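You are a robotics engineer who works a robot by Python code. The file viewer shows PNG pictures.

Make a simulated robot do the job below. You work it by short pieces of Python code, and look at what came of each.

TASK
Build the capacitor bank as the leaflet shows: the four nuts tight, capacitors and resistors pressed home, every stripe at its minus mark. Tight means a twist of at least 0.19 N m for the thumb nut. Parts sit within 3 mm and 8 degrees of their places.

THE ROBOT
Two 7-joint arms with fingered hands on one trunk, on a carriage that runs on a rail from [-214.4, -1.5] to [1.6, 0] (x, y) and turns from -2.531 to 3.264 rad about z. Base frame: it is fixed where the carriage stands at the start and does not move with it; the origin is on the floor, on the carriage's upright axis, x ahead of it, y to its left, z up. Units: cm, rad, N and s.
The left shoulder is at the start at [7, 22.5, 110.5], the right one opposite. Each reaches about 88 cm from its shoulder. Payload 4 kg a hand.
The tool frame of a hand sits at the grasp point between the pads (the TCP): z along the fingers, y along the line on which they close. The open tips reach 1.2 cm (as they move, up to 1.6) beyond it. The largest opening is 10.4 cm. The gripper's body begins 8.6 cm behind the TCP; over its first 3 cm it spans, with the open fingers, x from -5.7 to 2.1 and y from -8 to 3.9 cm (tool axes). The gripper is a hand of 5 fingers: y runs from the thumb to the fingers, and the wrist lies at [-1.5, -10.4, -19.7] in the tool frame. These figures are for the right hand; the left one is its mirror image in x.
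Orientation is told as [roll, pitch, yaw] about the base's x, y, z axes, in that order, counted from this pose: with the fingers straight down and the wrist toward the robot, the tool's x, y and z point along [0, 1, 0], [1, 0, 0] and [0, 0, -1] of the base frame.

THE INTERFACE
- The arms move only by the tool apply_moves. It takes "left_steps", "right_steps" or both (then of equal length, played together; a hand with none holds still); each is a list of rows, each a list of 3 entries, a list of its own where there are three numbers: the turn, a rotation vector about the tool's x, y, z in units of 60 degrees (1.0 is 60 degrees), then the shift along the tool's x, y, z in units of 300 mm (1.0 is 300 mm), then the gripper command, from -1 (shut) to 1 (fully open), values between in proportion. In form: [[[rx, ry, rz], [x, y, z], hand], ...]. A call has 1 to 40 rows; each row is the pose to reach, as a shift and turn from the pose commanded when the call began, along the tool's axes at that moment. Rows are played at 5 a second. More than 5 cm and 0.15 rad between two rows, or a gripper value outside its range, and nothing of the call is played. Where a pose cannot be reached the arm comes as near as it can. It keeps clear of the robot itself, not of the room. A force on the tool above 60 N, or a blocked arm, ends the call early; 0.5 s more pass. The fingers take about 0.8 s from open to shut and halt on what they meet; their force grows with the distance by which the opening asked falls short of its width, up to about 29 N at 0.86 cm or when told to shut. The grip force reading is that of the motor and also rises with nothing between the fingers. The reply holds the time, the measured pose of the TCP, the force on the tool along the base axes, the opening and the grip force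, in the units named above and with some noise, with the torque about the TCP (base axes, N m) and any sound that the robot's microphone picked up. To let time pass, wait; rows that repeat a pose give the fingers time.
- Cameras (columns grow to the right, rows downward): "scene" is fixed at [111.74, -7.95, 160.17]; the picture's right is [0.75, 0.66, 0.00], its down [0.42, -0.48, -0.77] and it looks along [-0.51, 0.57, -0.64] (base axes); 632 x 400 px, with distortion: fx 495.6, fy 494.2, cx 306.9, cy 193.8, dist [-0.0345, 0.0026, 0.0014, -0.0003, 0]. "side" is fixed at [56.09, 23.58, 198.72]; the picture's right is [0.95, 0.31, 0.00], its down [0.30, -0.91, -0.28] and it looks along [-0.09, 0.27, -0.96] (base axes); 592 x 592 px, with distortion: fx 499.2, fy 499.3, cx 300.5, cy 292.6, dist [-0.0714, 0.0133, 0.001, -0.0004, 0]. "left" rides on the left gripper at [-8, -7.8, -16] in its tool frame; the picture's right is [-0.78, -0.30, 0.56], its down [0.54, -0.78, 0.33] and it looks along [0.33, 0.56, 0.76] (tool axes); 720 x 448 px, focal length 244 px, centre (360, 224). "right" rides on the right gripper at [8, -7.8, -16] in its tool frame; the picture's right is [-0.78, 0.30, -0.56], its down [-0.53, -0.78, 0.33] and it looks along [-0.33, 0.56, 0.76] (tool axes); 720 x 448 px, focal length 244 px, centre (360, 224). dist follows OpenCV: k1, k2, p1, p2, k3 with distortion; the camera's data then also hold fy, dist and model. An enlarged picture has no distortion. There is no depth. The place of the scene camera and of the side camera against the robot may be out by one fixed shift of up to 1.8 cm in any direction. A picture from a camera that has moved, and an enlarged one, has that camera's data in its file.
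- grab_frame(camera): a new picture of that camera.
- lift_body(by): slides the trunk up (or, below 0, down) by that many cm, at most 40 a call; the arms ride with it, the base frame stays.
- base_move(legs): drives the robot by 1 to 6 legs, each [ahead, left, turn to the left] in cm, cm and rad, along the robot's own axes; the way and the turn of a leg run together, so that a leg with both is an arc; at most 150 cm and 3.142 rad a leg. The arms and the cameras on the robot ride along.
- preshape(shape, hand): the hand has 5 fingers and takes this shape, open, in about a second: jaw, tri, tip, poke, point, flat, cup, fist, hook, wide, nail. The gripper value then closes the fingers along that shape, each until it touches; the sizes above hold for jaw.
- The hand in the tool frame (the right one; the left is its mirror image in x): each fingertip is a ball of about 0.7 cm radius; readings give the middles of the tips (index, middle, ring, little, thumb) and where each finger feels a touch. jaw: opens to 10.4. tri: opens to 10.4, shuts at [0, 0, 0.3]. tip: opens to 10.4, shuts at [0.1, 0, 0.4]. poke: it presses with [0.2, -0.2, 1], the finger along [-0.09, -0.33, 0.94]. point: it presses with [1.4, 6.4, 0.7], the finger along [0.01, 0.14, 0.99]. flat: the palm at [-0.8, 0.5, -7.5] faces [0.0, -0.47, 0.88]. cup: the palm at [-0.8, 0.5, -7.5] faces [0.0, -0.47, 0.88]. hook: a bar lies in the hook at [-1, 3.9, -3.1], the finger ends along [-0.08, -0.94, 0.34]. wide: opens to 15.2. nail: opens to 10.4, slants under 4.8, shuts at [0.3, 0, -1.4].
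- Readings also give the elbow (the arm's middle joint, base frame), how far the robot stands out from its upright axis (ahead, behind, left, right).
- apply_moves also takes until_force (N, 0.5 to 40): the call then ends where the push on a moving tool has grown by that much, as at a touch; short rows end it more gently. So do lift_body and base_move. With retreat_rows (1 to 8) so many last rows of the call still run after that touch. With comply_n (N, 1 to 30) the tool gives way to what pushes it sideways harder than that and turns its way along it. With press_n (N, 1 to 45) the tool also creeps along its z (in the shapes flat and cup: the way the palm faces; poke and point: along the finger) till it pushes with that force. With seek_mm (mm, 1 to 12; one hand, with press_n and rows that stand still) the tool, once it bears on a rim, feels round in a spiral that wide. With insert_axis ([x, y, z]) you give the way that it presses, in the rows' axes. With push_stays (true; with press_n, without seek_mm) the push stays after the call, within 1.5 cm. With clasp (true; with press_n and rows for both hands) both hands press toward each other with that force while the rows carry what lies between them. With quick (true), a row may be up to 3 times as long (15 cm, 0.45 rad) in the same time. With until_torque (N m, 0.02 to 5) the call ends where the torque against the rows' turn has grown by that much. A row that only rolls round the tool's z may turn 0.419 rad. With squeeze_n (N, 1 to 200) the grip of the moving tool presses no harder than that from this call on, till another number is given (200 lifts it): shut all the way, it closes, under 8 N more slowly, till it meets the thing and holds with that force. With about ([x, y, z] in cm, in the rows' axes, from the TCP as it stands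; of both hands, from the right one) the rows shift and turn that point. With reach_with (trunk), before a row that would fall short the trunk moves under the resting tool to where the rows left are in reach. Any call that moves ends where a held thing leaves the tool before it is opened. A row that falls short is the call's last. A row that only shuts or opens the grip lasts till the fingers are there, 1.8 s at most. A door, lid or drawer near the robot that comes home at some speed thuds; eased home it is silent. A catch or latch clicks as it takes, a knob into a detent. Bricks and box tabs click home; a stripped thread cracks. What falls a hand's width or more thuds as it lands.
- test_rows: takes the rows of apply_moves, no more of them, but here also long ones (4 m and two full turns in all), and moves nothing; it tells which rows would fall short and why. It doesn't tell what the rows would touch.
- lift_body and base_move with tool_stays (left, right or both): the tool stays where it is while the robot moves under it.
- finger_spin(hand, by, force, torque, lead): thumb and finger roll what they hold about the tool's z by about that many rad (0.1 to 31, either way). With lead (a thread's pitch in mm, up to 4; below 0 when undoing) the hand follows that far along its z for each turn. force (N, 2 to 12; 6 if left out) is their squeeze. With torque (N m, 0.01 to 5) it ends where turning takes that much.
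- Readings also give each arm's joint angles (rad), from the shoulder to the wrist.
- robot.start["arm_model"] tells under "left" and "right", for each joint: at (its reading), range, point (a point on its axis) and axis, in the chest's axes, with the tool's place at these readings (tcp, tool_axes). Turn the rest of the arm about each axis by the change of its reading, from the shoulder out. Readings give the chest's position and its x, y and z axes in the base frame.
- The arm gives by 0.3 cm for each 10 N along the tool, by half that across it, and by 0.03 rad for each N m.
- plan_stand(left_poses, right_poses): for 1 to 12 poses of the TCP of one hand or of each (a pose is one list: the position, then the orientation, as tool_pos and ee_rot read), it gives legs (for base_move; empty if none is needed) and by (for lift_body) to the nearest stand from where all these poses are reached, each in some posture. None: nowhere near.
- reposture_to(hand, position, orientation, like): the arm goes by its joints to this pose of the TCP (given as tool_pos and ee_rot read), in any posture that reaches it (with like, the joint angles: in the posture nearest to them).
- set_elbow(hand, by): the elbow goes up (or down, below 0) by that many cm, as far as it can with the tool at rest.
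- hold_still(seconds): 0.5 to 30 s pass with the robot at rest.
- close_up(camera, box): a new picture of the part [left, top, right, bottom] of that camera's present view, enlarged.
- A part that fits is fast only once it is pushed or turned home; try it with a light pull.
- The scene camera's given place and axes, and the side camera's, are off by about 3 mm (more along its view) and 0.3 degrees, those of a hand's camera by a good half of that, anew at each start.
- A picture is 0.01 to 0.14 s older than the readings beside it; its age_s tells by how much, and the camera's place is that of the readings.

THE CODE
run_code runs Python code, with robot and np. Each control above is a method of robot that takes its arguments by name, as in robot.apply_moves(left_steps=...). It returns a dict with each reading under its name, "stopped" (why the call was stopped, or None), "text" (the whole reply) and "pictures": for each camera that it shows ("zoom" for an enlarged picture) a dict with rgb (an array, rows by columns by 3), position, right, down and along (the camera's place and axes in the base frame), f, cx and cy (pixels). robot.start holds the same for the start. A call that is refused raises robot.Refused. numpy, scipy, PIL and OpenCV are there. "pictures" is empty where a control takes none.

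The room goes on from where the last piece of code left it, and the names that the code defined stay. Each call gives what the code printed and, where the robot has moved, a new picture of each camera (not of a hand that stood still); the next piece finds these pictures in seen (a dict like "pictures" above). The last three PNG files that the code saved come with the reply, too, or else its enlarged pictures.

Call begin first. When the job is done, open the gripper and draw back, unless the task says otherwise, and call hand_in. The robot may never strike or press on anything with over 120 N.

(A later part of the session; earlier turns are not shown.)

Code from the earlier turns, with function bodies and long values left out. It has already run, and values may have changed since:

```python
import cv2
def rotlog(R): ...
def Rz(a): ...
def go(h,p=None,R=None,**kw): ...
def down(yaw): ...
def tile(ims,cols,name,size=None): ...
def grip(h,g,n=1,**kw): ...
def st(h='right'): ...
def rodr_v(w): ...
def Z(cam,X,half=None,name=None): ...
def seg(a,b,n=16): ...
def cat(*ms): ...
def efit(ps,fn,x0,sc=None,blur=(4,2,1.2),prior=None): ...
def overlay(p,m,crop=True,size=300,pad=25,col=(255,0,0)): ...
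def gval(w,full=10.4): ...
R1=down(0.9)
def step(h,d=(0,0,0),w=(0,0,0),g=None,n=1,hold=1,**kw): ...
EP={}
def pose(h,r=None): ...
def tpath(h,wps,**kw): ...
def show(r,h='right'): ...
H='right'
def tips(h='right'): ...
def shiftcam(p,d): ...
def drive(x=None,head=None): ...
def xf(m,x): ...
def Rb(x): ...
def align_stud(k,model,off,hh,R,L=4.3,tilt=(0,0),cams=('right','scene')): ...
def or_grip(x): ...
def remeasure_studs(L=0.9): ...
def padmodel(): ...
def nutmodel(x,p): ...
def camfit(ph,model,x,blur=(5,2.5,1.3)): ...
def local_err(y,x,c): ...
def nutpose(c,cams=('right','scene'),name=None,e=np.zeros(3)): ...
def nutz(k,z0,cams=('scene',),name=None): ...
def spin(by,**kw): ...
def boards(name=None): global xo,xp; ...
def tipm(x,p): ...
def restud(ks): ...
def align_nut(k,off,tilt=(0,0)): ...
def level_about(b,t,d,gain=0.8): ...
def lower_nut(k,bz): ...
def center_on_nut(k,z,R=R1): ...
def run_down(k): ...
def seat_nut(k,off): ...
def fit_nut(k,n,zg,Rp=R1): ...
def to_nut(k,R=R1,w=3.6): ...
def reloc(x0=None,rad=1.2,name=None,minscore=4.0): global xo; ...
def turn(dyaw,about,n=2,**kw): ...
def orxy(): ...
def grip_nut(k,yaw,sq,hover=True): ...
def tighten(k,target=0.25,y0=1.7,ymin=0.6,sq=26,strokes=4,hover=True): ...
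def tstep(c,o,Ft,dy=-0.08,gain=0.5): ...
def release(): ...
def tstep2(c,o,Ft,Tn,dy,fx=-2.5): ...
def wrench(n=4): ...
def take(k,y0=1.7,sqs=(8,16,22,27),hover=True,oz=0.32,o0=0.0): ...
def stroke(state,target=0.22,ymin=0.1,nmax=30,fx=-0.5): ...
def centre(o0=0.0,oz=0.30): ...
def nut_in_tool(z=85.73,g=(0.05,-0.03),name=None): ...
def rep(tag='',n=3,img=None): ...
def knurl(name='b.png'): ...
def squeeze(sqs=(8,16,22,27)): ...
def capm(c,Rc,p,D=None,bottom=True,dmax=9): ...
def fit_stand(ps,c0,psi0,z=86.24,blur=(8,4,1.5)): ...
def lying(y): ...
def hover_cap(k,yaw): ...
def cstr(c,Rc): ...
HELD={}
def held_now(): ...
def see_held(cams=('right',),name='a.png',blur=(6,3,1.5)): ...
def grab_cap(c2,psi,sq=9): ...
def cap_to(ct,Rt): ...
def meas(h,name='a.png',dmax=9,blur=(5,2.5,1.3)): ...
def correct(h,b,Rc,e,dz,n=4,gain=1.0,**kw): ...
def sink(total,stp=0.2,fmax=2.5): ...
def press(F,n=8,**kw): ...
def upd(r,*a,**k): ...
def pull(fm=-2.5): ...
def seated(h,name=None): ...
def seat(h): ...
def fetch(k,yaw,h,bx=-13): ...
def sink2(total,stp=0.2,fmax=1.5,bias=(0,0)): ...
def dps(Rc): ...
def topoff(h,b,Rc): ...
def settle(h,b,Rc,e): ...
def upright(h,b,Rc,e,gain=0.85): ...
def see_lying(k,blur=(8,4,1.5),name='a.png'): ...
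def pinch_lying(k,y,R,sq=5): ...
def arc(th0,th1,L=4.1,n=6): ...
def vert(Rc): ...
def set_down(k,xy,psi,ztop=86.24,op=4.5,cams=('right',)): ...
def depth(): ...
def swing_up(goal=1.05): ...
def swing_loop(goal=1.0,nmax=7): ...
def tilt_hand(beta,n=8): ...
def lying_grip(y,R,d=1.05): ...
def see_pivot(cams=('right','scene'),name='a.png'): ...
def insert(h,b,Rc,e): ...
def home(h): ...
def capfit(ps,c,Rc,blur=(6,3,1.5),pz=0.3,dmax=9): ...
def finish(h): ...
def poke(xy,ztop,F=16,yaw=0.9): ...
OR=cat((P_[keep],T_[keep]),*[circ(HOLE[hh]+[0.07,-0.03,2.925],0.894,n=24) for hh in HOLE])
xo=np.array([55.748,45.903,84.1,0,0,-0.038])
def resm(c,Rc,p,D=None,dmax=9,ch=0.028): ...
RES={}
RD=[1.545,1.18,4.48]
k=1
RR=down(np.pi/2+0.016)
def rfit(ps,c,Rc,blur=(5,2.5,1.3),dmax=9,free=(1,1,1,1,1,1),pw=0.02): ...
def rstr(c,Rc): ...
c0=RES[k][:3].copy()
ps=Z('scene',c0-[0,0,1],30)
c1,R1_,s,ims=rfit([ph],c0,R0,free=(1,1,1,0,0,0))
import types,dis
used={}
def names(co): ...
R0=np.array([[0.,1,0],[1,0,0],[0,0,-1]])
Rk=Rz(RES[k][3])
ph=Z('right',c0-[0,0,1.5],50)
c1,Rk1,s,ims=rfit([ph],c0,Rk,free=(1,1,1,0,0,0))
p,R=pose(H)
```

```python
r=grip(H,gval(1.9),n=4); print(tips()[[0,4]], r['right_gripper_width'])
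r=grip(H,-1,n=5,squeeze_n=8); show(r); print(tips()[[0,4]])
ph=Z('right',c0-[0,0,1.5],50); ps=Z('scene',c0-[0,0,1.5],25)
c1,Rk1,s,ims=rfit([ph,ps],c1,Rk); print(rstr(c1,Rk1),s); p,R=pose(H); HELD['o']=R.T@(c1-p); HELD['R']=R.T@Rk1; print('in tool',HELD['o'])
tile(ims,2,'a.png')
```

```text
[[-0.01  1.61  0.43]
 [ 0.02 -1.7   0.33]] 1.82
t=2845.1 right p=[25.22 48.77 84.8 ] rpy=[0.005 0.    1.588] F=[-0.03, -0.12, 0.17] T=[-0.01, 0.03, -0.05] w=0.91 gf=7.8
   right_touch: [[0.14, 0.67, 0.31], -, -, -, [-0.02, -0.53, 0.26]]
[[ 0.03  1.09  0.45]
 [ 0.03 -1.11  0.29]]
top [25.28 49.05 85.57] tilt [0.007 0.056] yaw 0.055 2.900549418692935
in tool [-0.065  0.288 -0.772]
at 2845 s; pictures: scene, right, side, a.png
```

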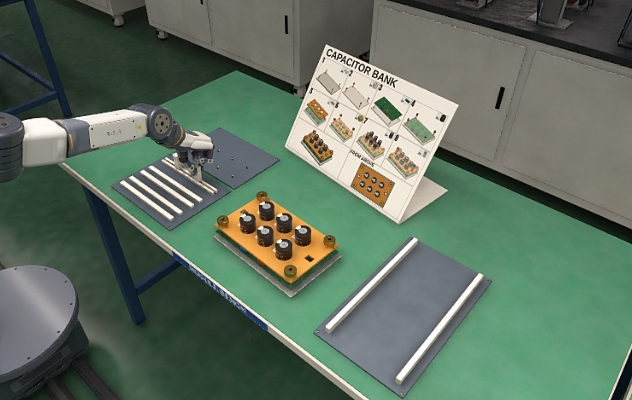

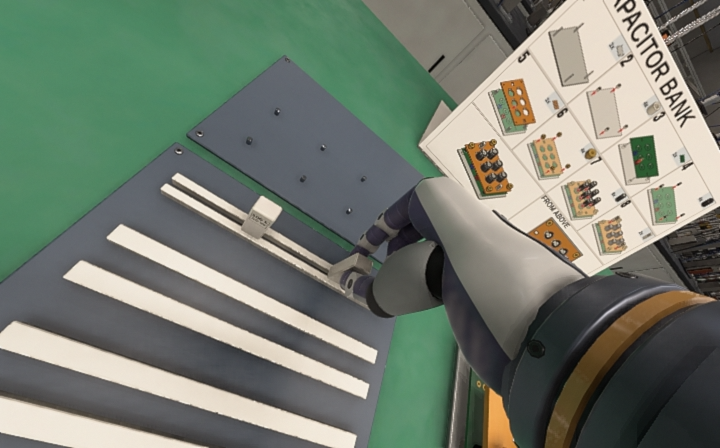

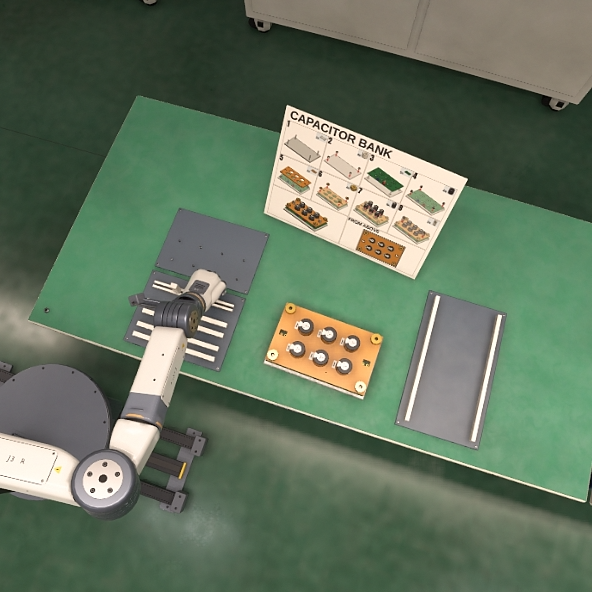

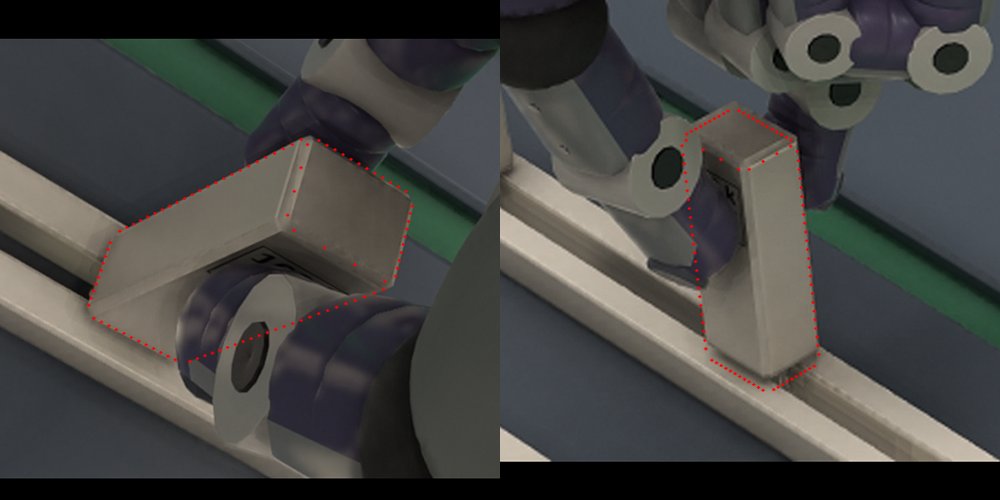

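```python
step(H,[0,0,1.5],n=5); step(H,[0,0,7],n=7); F,T=wrench(2); print(F)
def rsee(cams=('right','scene'),name='a.png',blur=(6,3,1.5),dmax=9):
    c,Rc=held_now(); m=c-Rc[:,2]*2.2; ps=[Z(k_,m,50 if k_=='right' else 22) for k_ in cams]
    c,Rc,s,ims=rfit(ps,c,Rc,blur=blur,dmax=dmax); p,R=pose(H); HELD['o']=R.T@(c-p); HELD['R']=R.T@Rc
    print('held',rstr(c,Rc),'in tool',HELD['o'].round(2),round(s,2))
    if name: tile(ims,len(ims),name)
    return c,Rc,ps
c,Rc,ps=rsee(); tile([cv2.resize(q['rgb'],(600,600)) for q in ps],2,'b.png')
```

```text
[ 0.135  0.145 -0.21 ]
held top [25.32 48.98 94.17] tilt [0.005 0.062] yaw 0.036 in tool [-0.04  0.29 -0.74] 2.97
at 2849 s; pictures: scene, right, side, a.png, b.png
```

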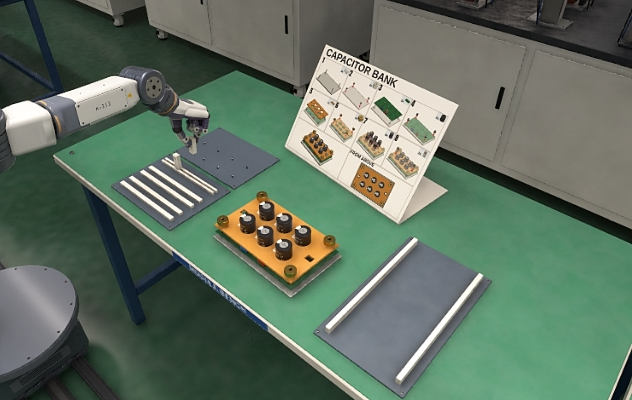

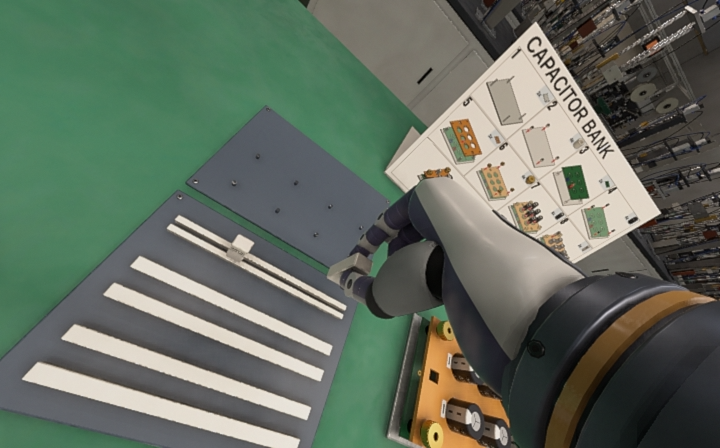

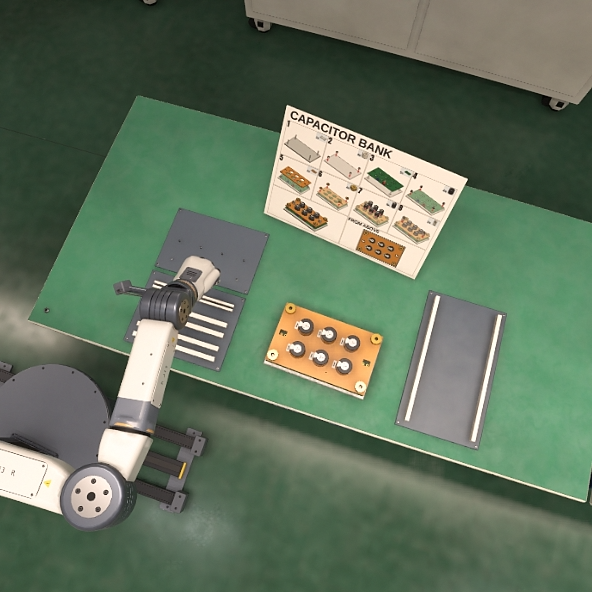

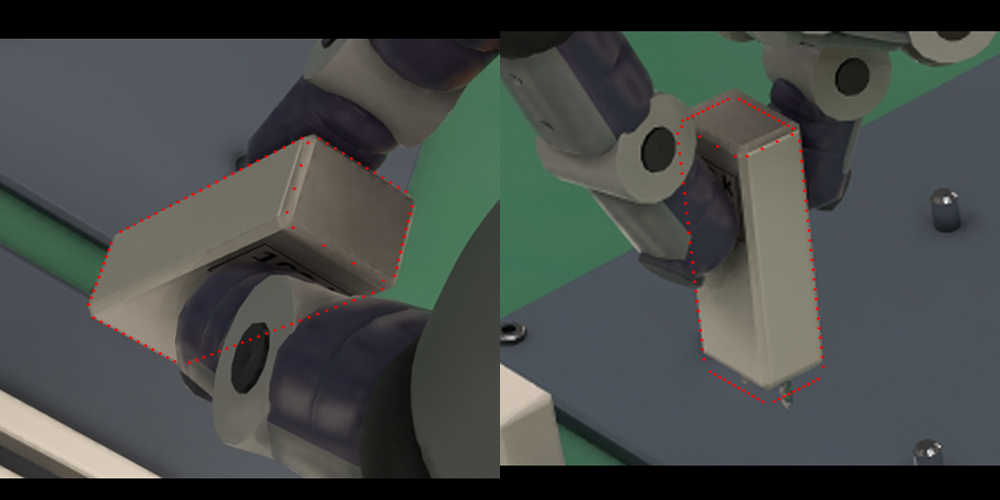

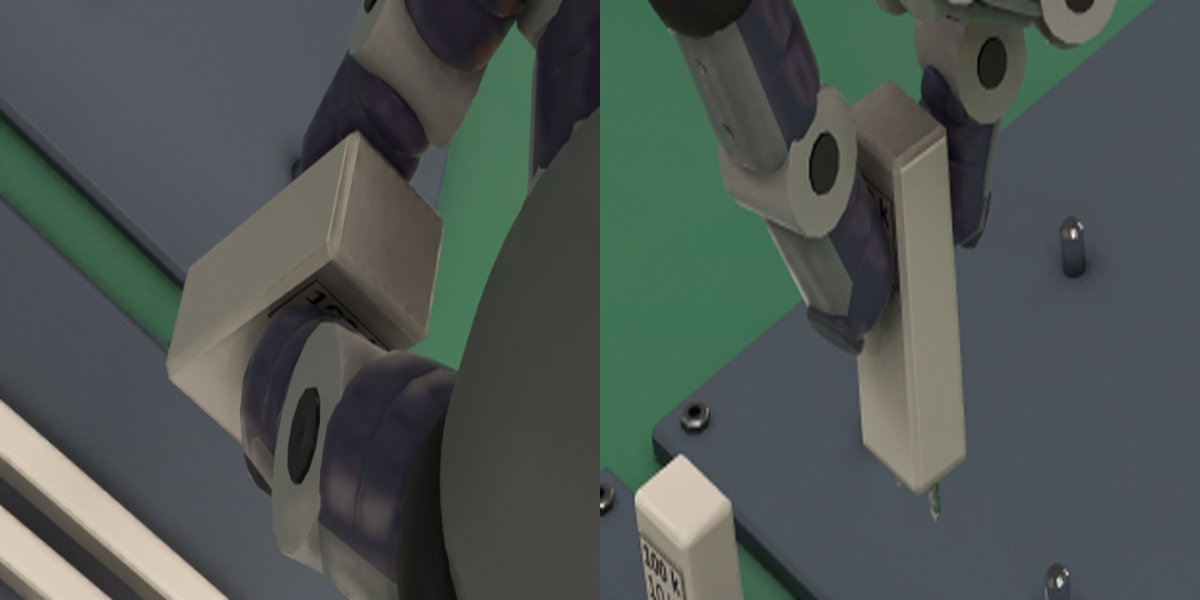

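```python
def resm2(c,Rc,p,D=None,dmax=9,ch=0.028,thumb=True):
    m=resm(c,Rc,p,D,dmax,ch)
    if thumb:
        # drop model points hidden behind the thumb / finger balls
        pH,RH=pose(H); T_=tips(); keep=np.ones(len(m[0]),bool); o=p['position']; V=m[0]-o; L=np.linalg.norm(V,axis=1); U=V/L[:,None]
        for j,dy in((4,-1),(0,1)):
            for t_,rad in((0,0.72),(0.5,0.78),(1.0,0.85),(1.6,0.95),(2.2,1.0)):
                b=pH+RH@(T_[j]+t_*np.array([0,dy*0.55,-0.83])); s_=U@(b-o); dd=np.linalg.norm(b-o-U*s_[:,None],axis=1); keep&=~((dd<rad)&(s_<L))
        m=tuple(a_[keep] for a_ in m)
    return m
print([np.shape(a_) for a_ in resm(c,Rc,ps[0])])
def ff(y,p):
    off=np.r_[y[9]*ps[1]['right']+y[10]*ps[1]['down']] if p is ps[1] else 0
    return resm2(c+y[:3]+off,rodr_v(y[3:6])@Rc,p,D=np.array(RD)+y[6:9])
y,s=efit(ps,ff,np.r_[np.zeros(8),-0.25,0,0],sc=[.05,.05,.05,.02,.02,.02,.03,.03,.1,.05,.05],blur=(4,2,1.2),prior=lambda y:0.02*np.sum((y/[.2,.2,.2,.06,.06,.08,.05,.05,.4,.15,.15])**2))
print(y.round(3),s,np.array(RD)+y[6:9], rstr(c+y[:3],rodr_v(y[3:6])@Rc))
tile([overlay(p,ff(y,p),size=700,pad=70) for p in ps],2,'a.png')
```

```text
[(100, 3), (100, 3)]
[-0.039 -0.062  0.071 -0.006  0.005 -0.017  0.011  0.002 -0.127  0.097 -0.083] 3.7654005128797845 [1.556 1.182 4.353] top [25.29 48.91 94.24] tilt [0.011 0.067] yaw 0.019
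at 2849 s; pictures: a.png
```

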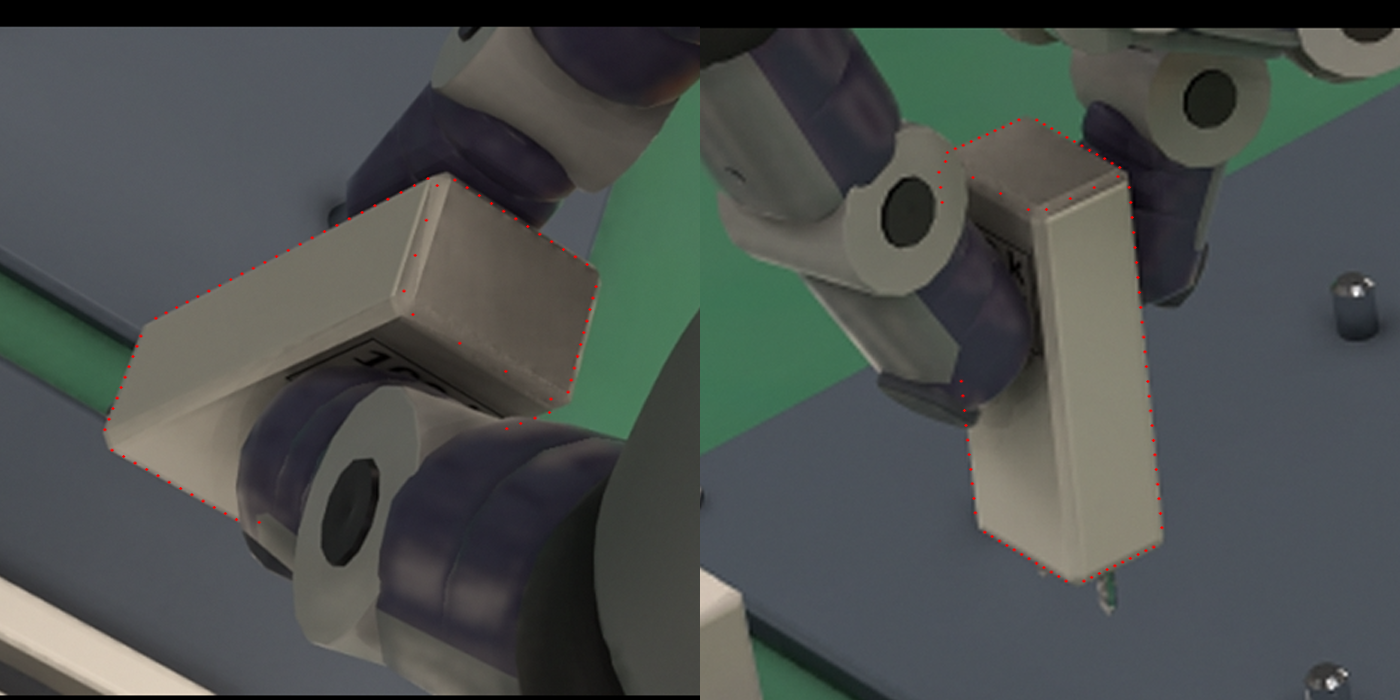

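```python
RD=[1.555,1.18,4.36]; p,R=pose(H); HELD['o']=R.T@(c+y[:3]-p); HELD['R']=R.T@rodr_v(y[3:6])@Rc; print(HELD['o'])
_resm=resm
def resm3(c,Rc,p,D=None,dmax=9): return resm2(c,Rc,p,D,dmax)
def rfit(ps,c,Rc,blur=(5,2.5,1.3),dmax=9,free=(1,1,1,1,1,1),pw=0.02,mod=resm3):
    fr=np.array(free,bool)
    def full(y):
        z=np.zeros(6); z[fr]=y; return z
    def f(y,p):
        z=full(y); return mod(c+z[:3],rodr_v(z[3:])@Rc,p,dmax=dmax)
    y,s=efit(ps,f,np.zeros(fr.sum()),sc=np.array([.06,.06,.06,.02,.02,.03])[fr],blur=blur,prior=lambda y:pw*np.sum((full(y)/[.2,.2,.2,.06,.06,.08])**2))
    z=full(y); return c+z[:3],rodr_v(z[3:])@Rc,s,[overlay(p,f(y,p),size=500,pad=90) for p in ps]
reloc(rad=0.3,minscore=3)
def slot(sx): return xo[:3]+Rb(xo)@[sx*10.215,0,0],Rz(xo[5])
drive(-18,1.5)
hc,Rt=slot(-1); print(hc)
r=tpath(H,[cap_to(np.r_[hc[:2],94.3],Rt),cap_to(np.r_[hc[:2],84.1+4.36+1.8],Rt)],step=1.2,astep=0.06)
def slotm(sx,x=None):
    x=xo if x is None else x
    P=[x[:3]+Rb(x)@[sx*10.215+a_*0.87,b_*0.66,0] for a_,b_ in((-1,-1),(1,-1),(1,1),(-1,1))]
    return cat(*[seg(P[i]*.9+P[(i+1)%4]*.1,P[i]*.1+P[(i+1)%4]*.9,10) for i in range(4)])
wrench(1); c,Rc=held_now()
ph=Z('right',hc+[0,0,2],110); ps=Z('scene',hc+[0,0,2],30)
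yy,s,m=camfit(ph,OR,xo); print(yy.round(3),s)
tile([overlay(ph,cat(m,resm3(c,Rc,ph)),size=700,pad=0) if 0 else ph['rgb'],ps['rgb']],2,'b.png')
tile([overlay(q,cat(slotm(-1),resm3(c,Rc,q)),size=700,pad=60) for q in(ph,ps)],2,'a.png')
```

```text
[ 0.005  0.232 -0.815]
holder [55.752 45.895 -0.038] 5.69
base [-17.98  -0.12   1.5 ] None
[45.531 46.298 84.1  ]
t=2855.1 right p=[45.47 46.1  89.5 ] rpy=[-0.007 -0.07   1.533] F=[0.6, 0.1, 0.6] T=[0.0, 0.01, 0.02] w=0.95 gf=8.1
   right_touch: [[0.11, 0.7, 0.31], -, -, -, [0.13, -0.58, 0.24]]
[-0.154 -0.051  0.069  0.002] 1.55530771429568
at 2856 s; pictures: scene, right, left, side, b.png, a.png
```

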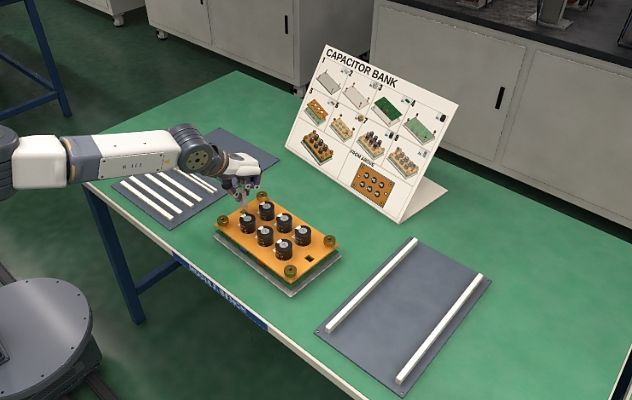

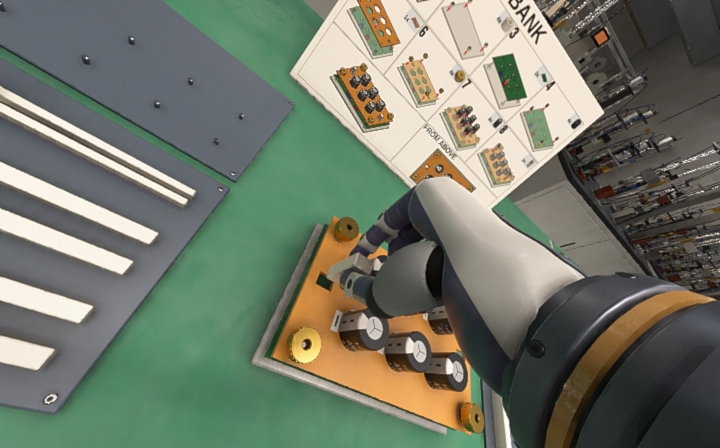

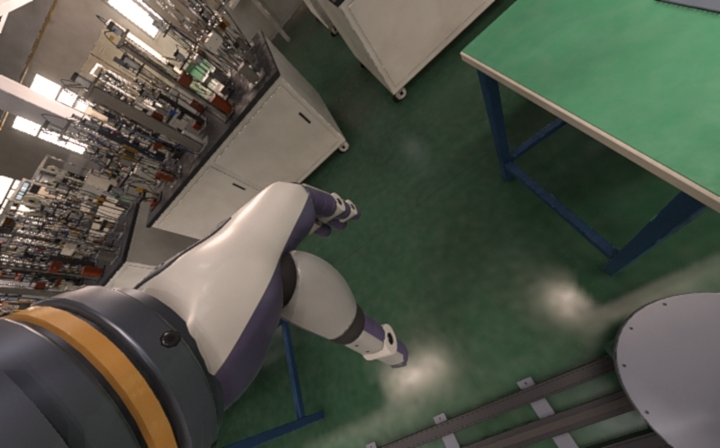

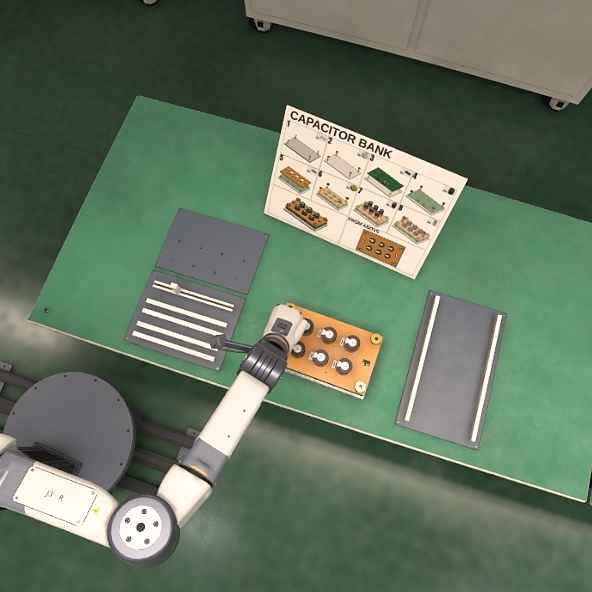

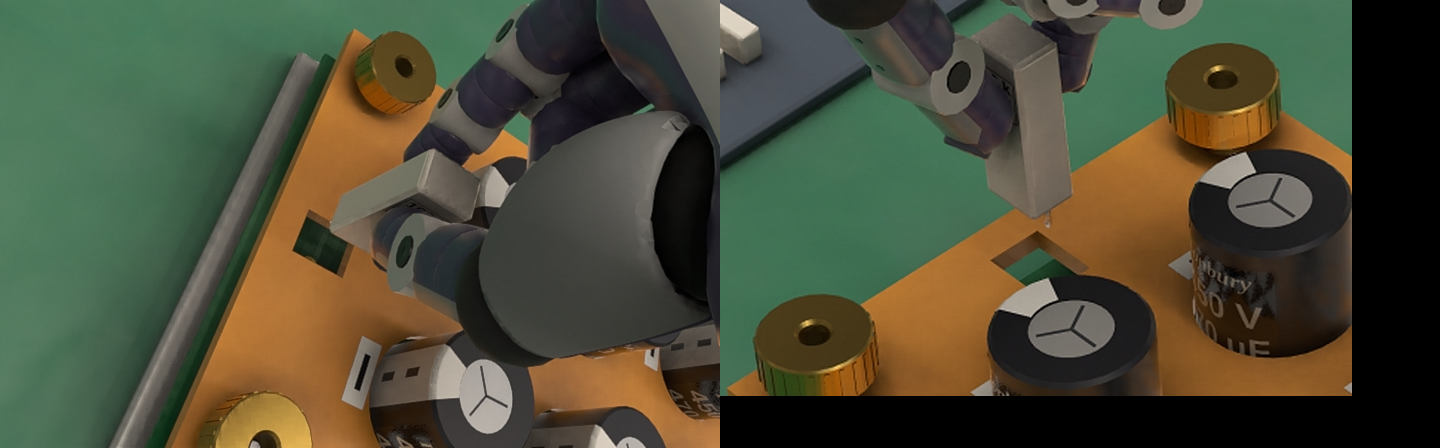

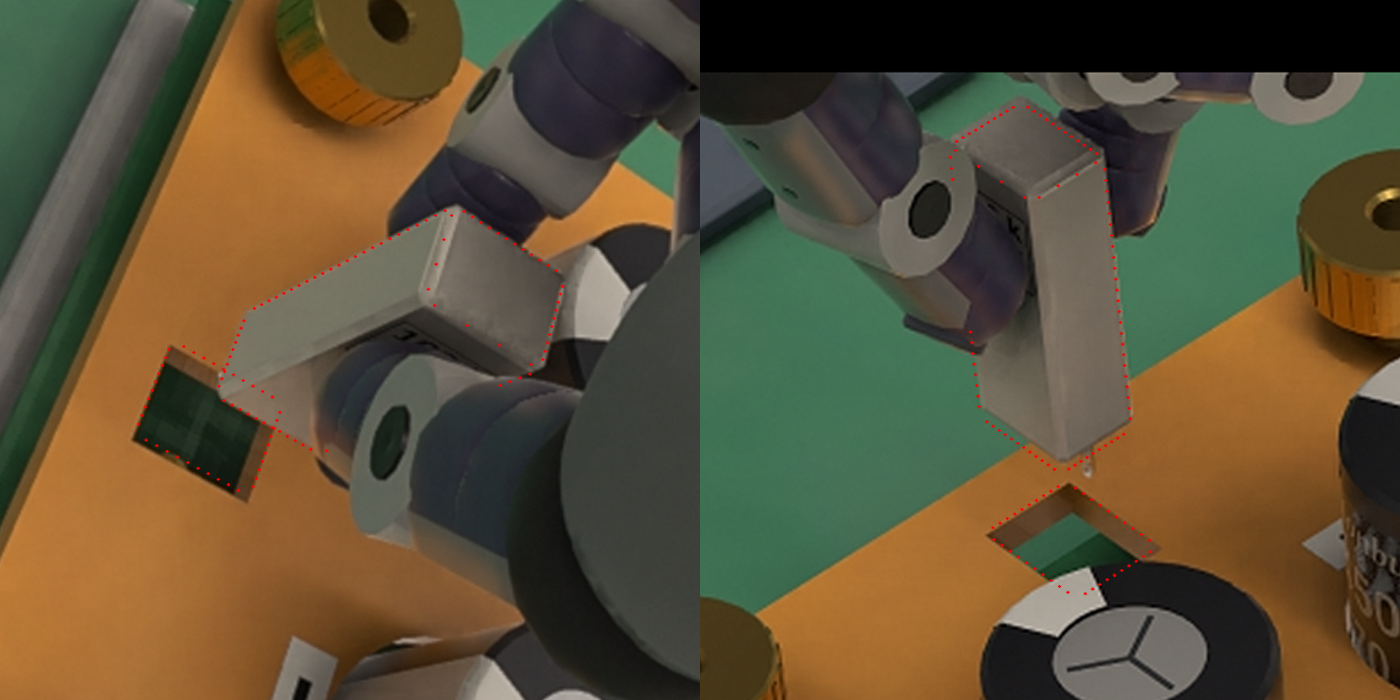

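```python
def hide(m,p,c,Rc,D=None):
    "drop points hidden behind the resistor body"
    D=RD if D is None else D; o=Rc.T@(p['position']-c)+[0,0,D[2]/2]; P=(m[0]-c)@Rc+[0,0,D[2]/2]; h=np.array(D)/2+0.05
    d=P-o; t1=(-h-o)/d; t2=(h-o)/d; tn=np.minimum(t1,t2).max(1); tf=np.maximum(t1,t2).min(1); keep=~((tn<tf)&(tn<1.0))
    return tuple(a_[keep] for a_ in m)
def loc(m,X,rad): 
    kp=np.linalg.norm(m[0][:,:2]-np.array(X)[:2],axis=1)<rad; return tuple(a_[kp] for a_ in m)
ERR={'e':np.zeros(3),'s':np.zeros(2)}
def rmeas(sx,dmax=9,name='a.png',blur=(5,2.5,1.3),fixs=False):
    hc,Rt=slot(sx); wrench(1); c,Rc=held_now()
    pw=Z('right',hc+[0,0,1],120); ph=Z('right',hc+[0,0,2],55); ps=Z('scene',hc+[0,0,2],27)
    # hand camera against the holder
    near=loc(xf(OR,xo),hc,8.5); sm=hide(slotm(sx),ph,c,Rc)
    def f(y,p):
        m=near if p is pw else sm; return (m[0]-y,)+tuple(m[1:])
    e,s1=efit([pw,ph],f,ERR['e'],sc=[.06,.06,.06],blur=blur,prior=lambda y:0.02*np.sum((y/[.25,.25,.12])**2)); ERR['e']=e
    shiftcam(ph,e); shiftcam(pw,e); c=c+e
    if not fixs:
        sm2=cat(hide(slotm(sx),ps,c,Rc),loc(xf(OR,xo),hc,4.0))
        g=lambda y,p:(sm2[0]-y[0]*p['right']-y[1]*p['down'],)+tuple(sm2[1:])
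        ERR['s'],s2=efit([ps],g,ERR['s'],sc=[.04,.04],blur=(3,1.3),prior=lambda y:0.02*np.sum((y/.1)**2))
    shiftcam(ps,ERR['s'][0]*ps['right']+ERR['s'][1]*ps['down'])
    c,Rc,s,ims=rfit([ph,ps],c,Rc,blur=blur,dmax=dmax); p,R=pose(H); HELD['o']=R.T@(c-e-p); HELD['R']=R.T@Rc
    b=c-Rc[:,2]*RD[2]; yw=np.arctan2(Rc[1,0],Rc[0,0])-xo[5]
    print('e',e.round(2),ERR['s'].round(2),'| bottom',(b-hc).round(2),'top',(c-hc).round(2),'tilt',Rc[:2,2].round(3),'yaw %.3f'%yw,'s %.1f %.1f'%(s1,s),'o',HELD['o'].round(2))
    if name: tile([overlay(q,cat(hide(slotm(sx),q,c,Rc),resm3(c,Rc,q,dmax=dmax)),size=650,pad=60) for q in(ph,ps)],2,name)
    return b,Rc,e
def rcorr(sx,b,Rc,e,dz,n=3,gain=0.9,off=(0,0),**kw):
    hc,Rt=slot(sx); p,R=pose(H); w=rotlog(Rt@Rc.T)*gain; bt=np.r_[b[:2]+gain*(hc[:2]+off-b[:2]),hc[2]+dz]
    d=bt+rodr_v(w)@(p+e-b)-(p+e); return step(H,d,w=w,n=n,hold=2,**kw)
b,Rc,e=rmeas(-1,name='b.png'); rcorr(-1,b,Rc,e,0.9); b,Rc,e=rmeas(-1)
```

```text
e [-0.04  0.04  0.11] [-0.02 -0.03] | bottom [-0.11  0.04  1.99] top [-0.1   0.02  6.35] tilt [ 0.002 -0.005] yaw 0.023 s 4.2 3.5 o [ 0.01  0.23 -0.83]
e [-0.15 -0.03  0.08] [-0.02 -0.04] | bottom [-0.07  0.02  0.9 ] top [-0.02  0.04  5.26] tilt [0.011 0.005] yaw -0.020 s 4.1 3.7 o [-0.03  0.26 -0.81]
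at 2858 s; pictures: scene, right, side, b.png, a.png
```

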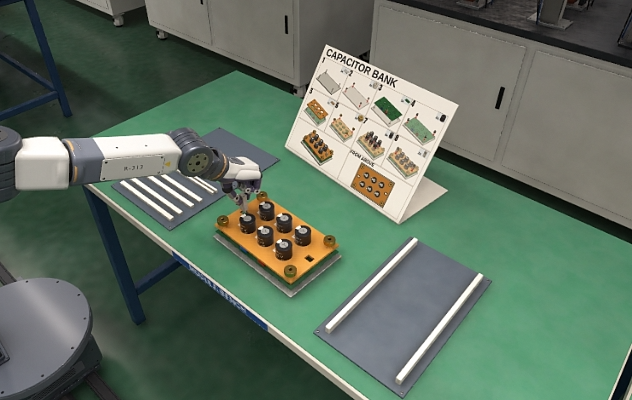

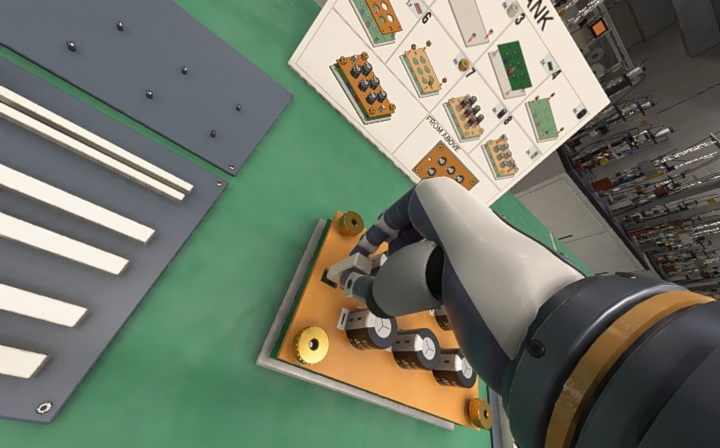

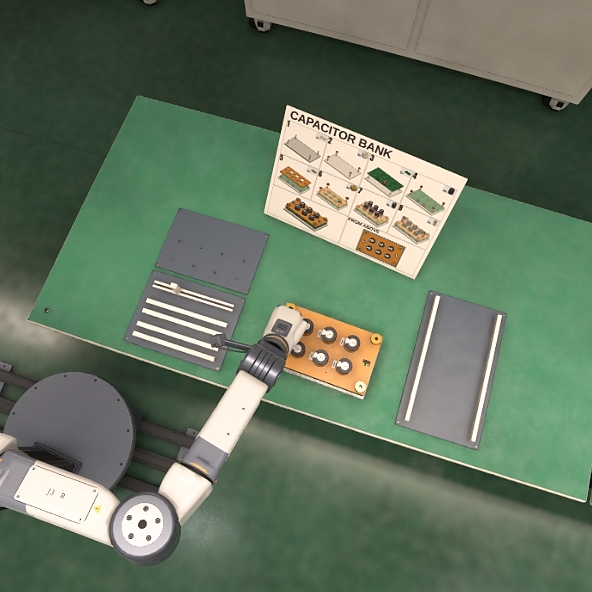

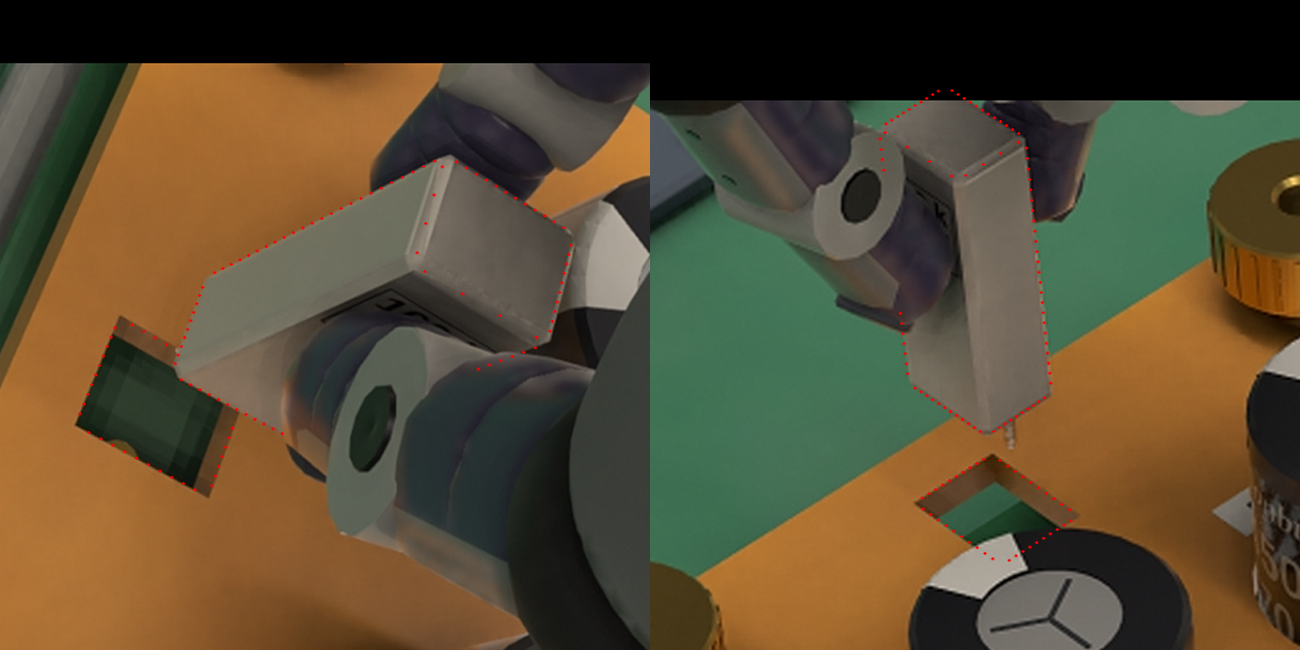

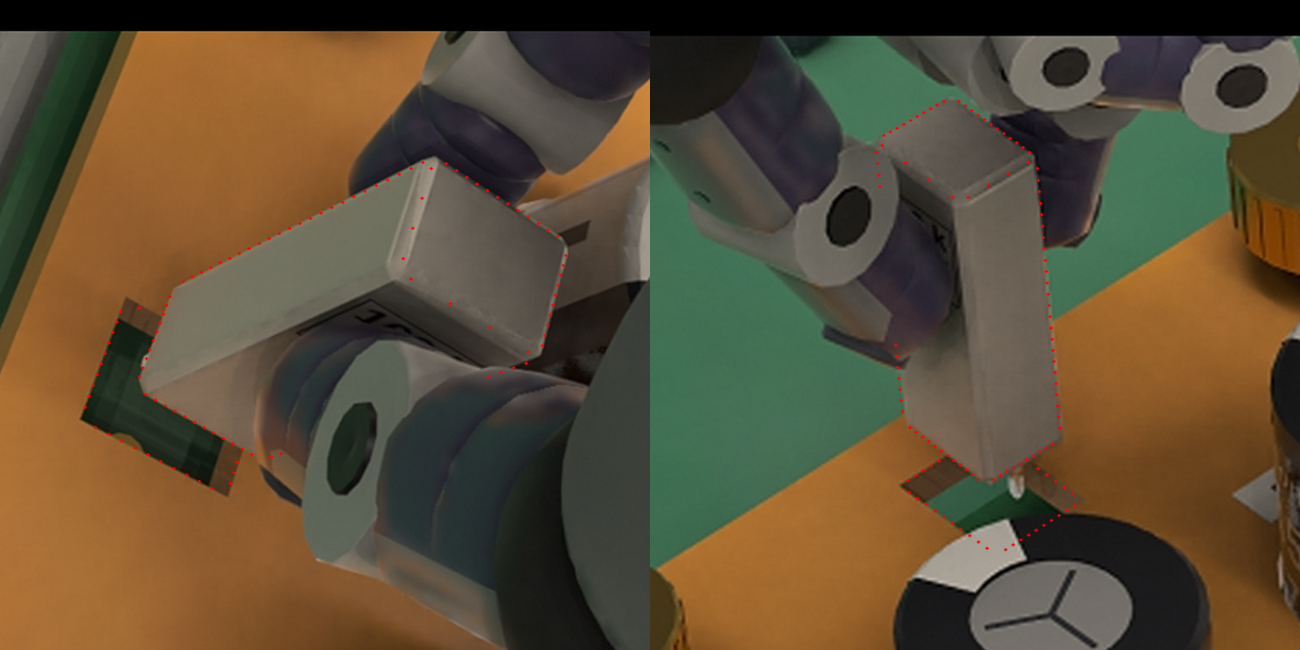

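```python
rcorr(-1,b,Rc,e,0.3,gain=0.7); b,Rc,e=rmeas(-1,name='b.png',fixs=True)
hc,Rt=slot(-1)
if np.abs(b[:2]-hc[:2]).max()>0.06:
    rcorr(-1,b,Rc,e,0.2,gain=0.7,n=2); b,Rc,e=rmeas(-1,name='b.png',fixs=True)
F=sink2(b[2]-84.1+0.9,stp=0.2,fmax=1.2); b,Rc,e=rmeas(-1,dmax=3.3,fixs=True)
```

```text
e [-0.07 -0.01  0.12] [-0.02 -0.04] | bottom [0.02 0.   0.34] top [0.04 0.   4.7 ] tilt [ 0.005 -0.   ] yaw -0.006 s 4.4 3.9 o [-0.05  0.27 -0.77]
   z 87.89 F [ 0.3 -0.2 -0.3]
   z 87.60 F [-0.1 -0.  -0.4]
   z 87.58 F [ 0.1 -0.2 -0.2]
   z 87.28 F [ 0.  -0.2 -0.2]
   z 86.94 F [0.1 0.3 0.1]
   z 86.92 F [-0.  -0.4 -0.4]
e [-0.04  0.02 -0.09] [-0.02 -0.04] | bottom [ 0.05  0.05 -0.84] top [0.03 0.02 3.52] tilt [-0.006 -0.007] yaw 0.005 s 2.8 3.8 o [-0.03  0.27 -0.79]
at 2866 s; pictures: scene, right, side, b.png, a.png
```

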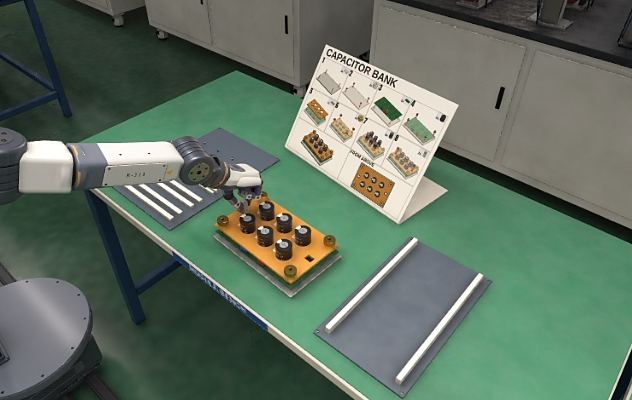

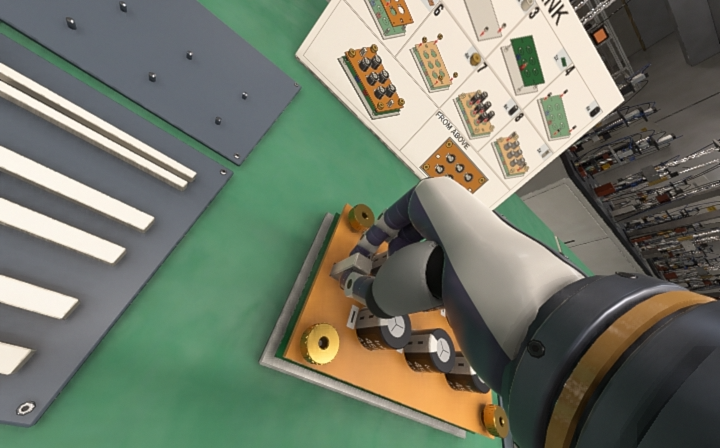

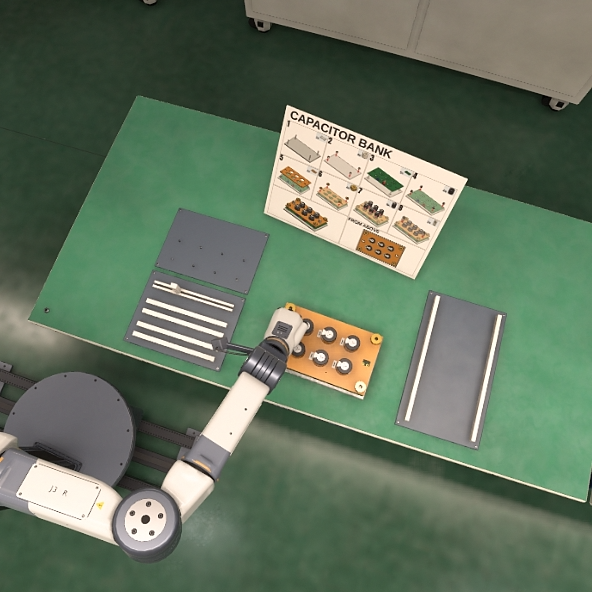

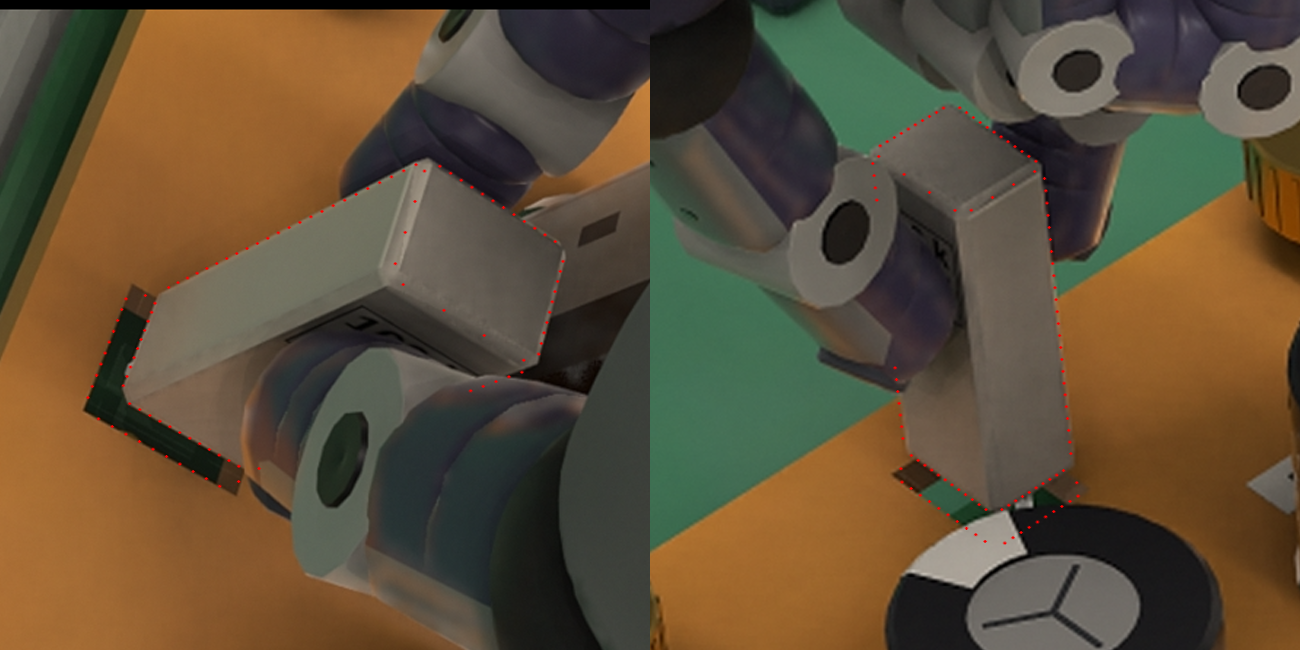

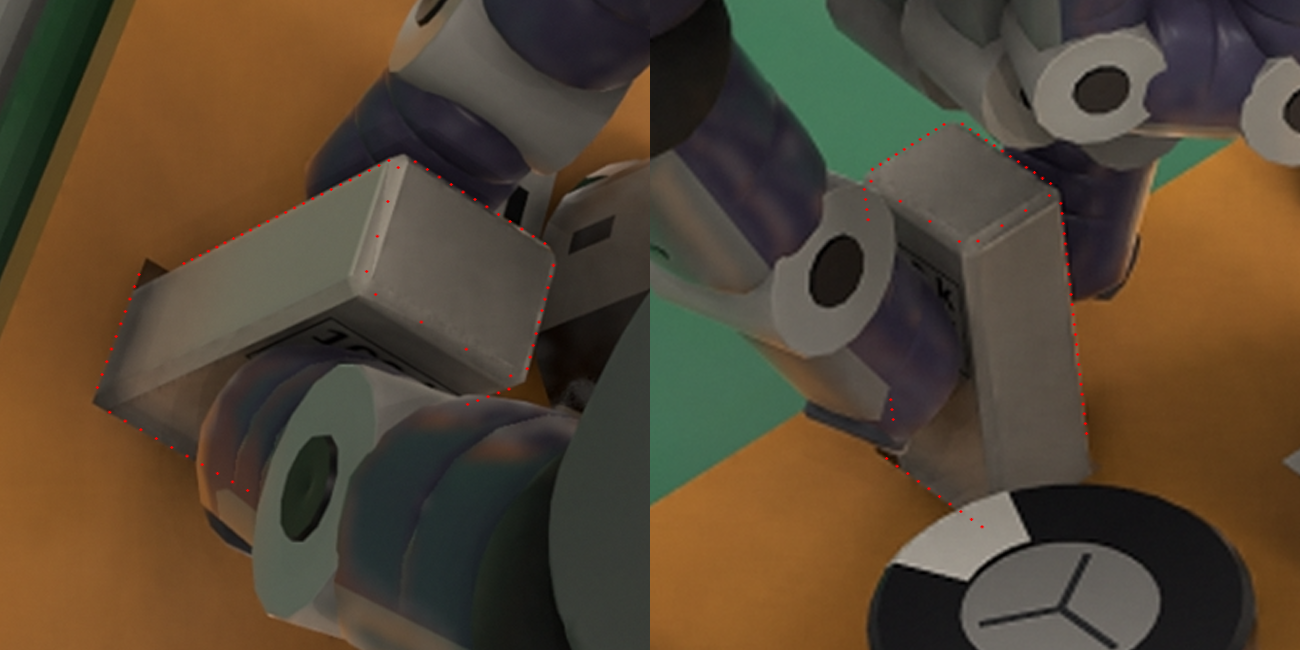

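```python
F=sink2(1.1,stp=0.15,fmax=1.3); b,Rc,e=rmeas(-1,dmax=2.7,fixs=True,blur=(3,1.3)); st()
```

```text
z 86.68 F [ 0.1  0.2 -0.3]
   z 86.40 F [-0.3 -0.2 -0. ]
   z 86.39 F [ 0.1 -0.6 -0.1]
   z 86.37 F [ 0.2 -0.5  0.9]
   z 86.12 F [ 0.4 -0.3  2.7]
e [-0.05 -0.14  0.04] [-0.02 -0.04] | bottom [ 0.03 -0.01 -1.46] top [-0.04 -0.05  2.9 ] tilt [-0.018 -0.009] yaw 0.009 s 2.5 4.0 o [ 0.    0.24 -0.82]
   q [0.787, 1.539, -1.175, 1.44, 1.768, -0.475, -0.265] elbow [38.75, 5.67, 117.03] chest [-18.15, -0.18, 118.4]
at 2872 s; pictures: scene, right, side, a.png
```

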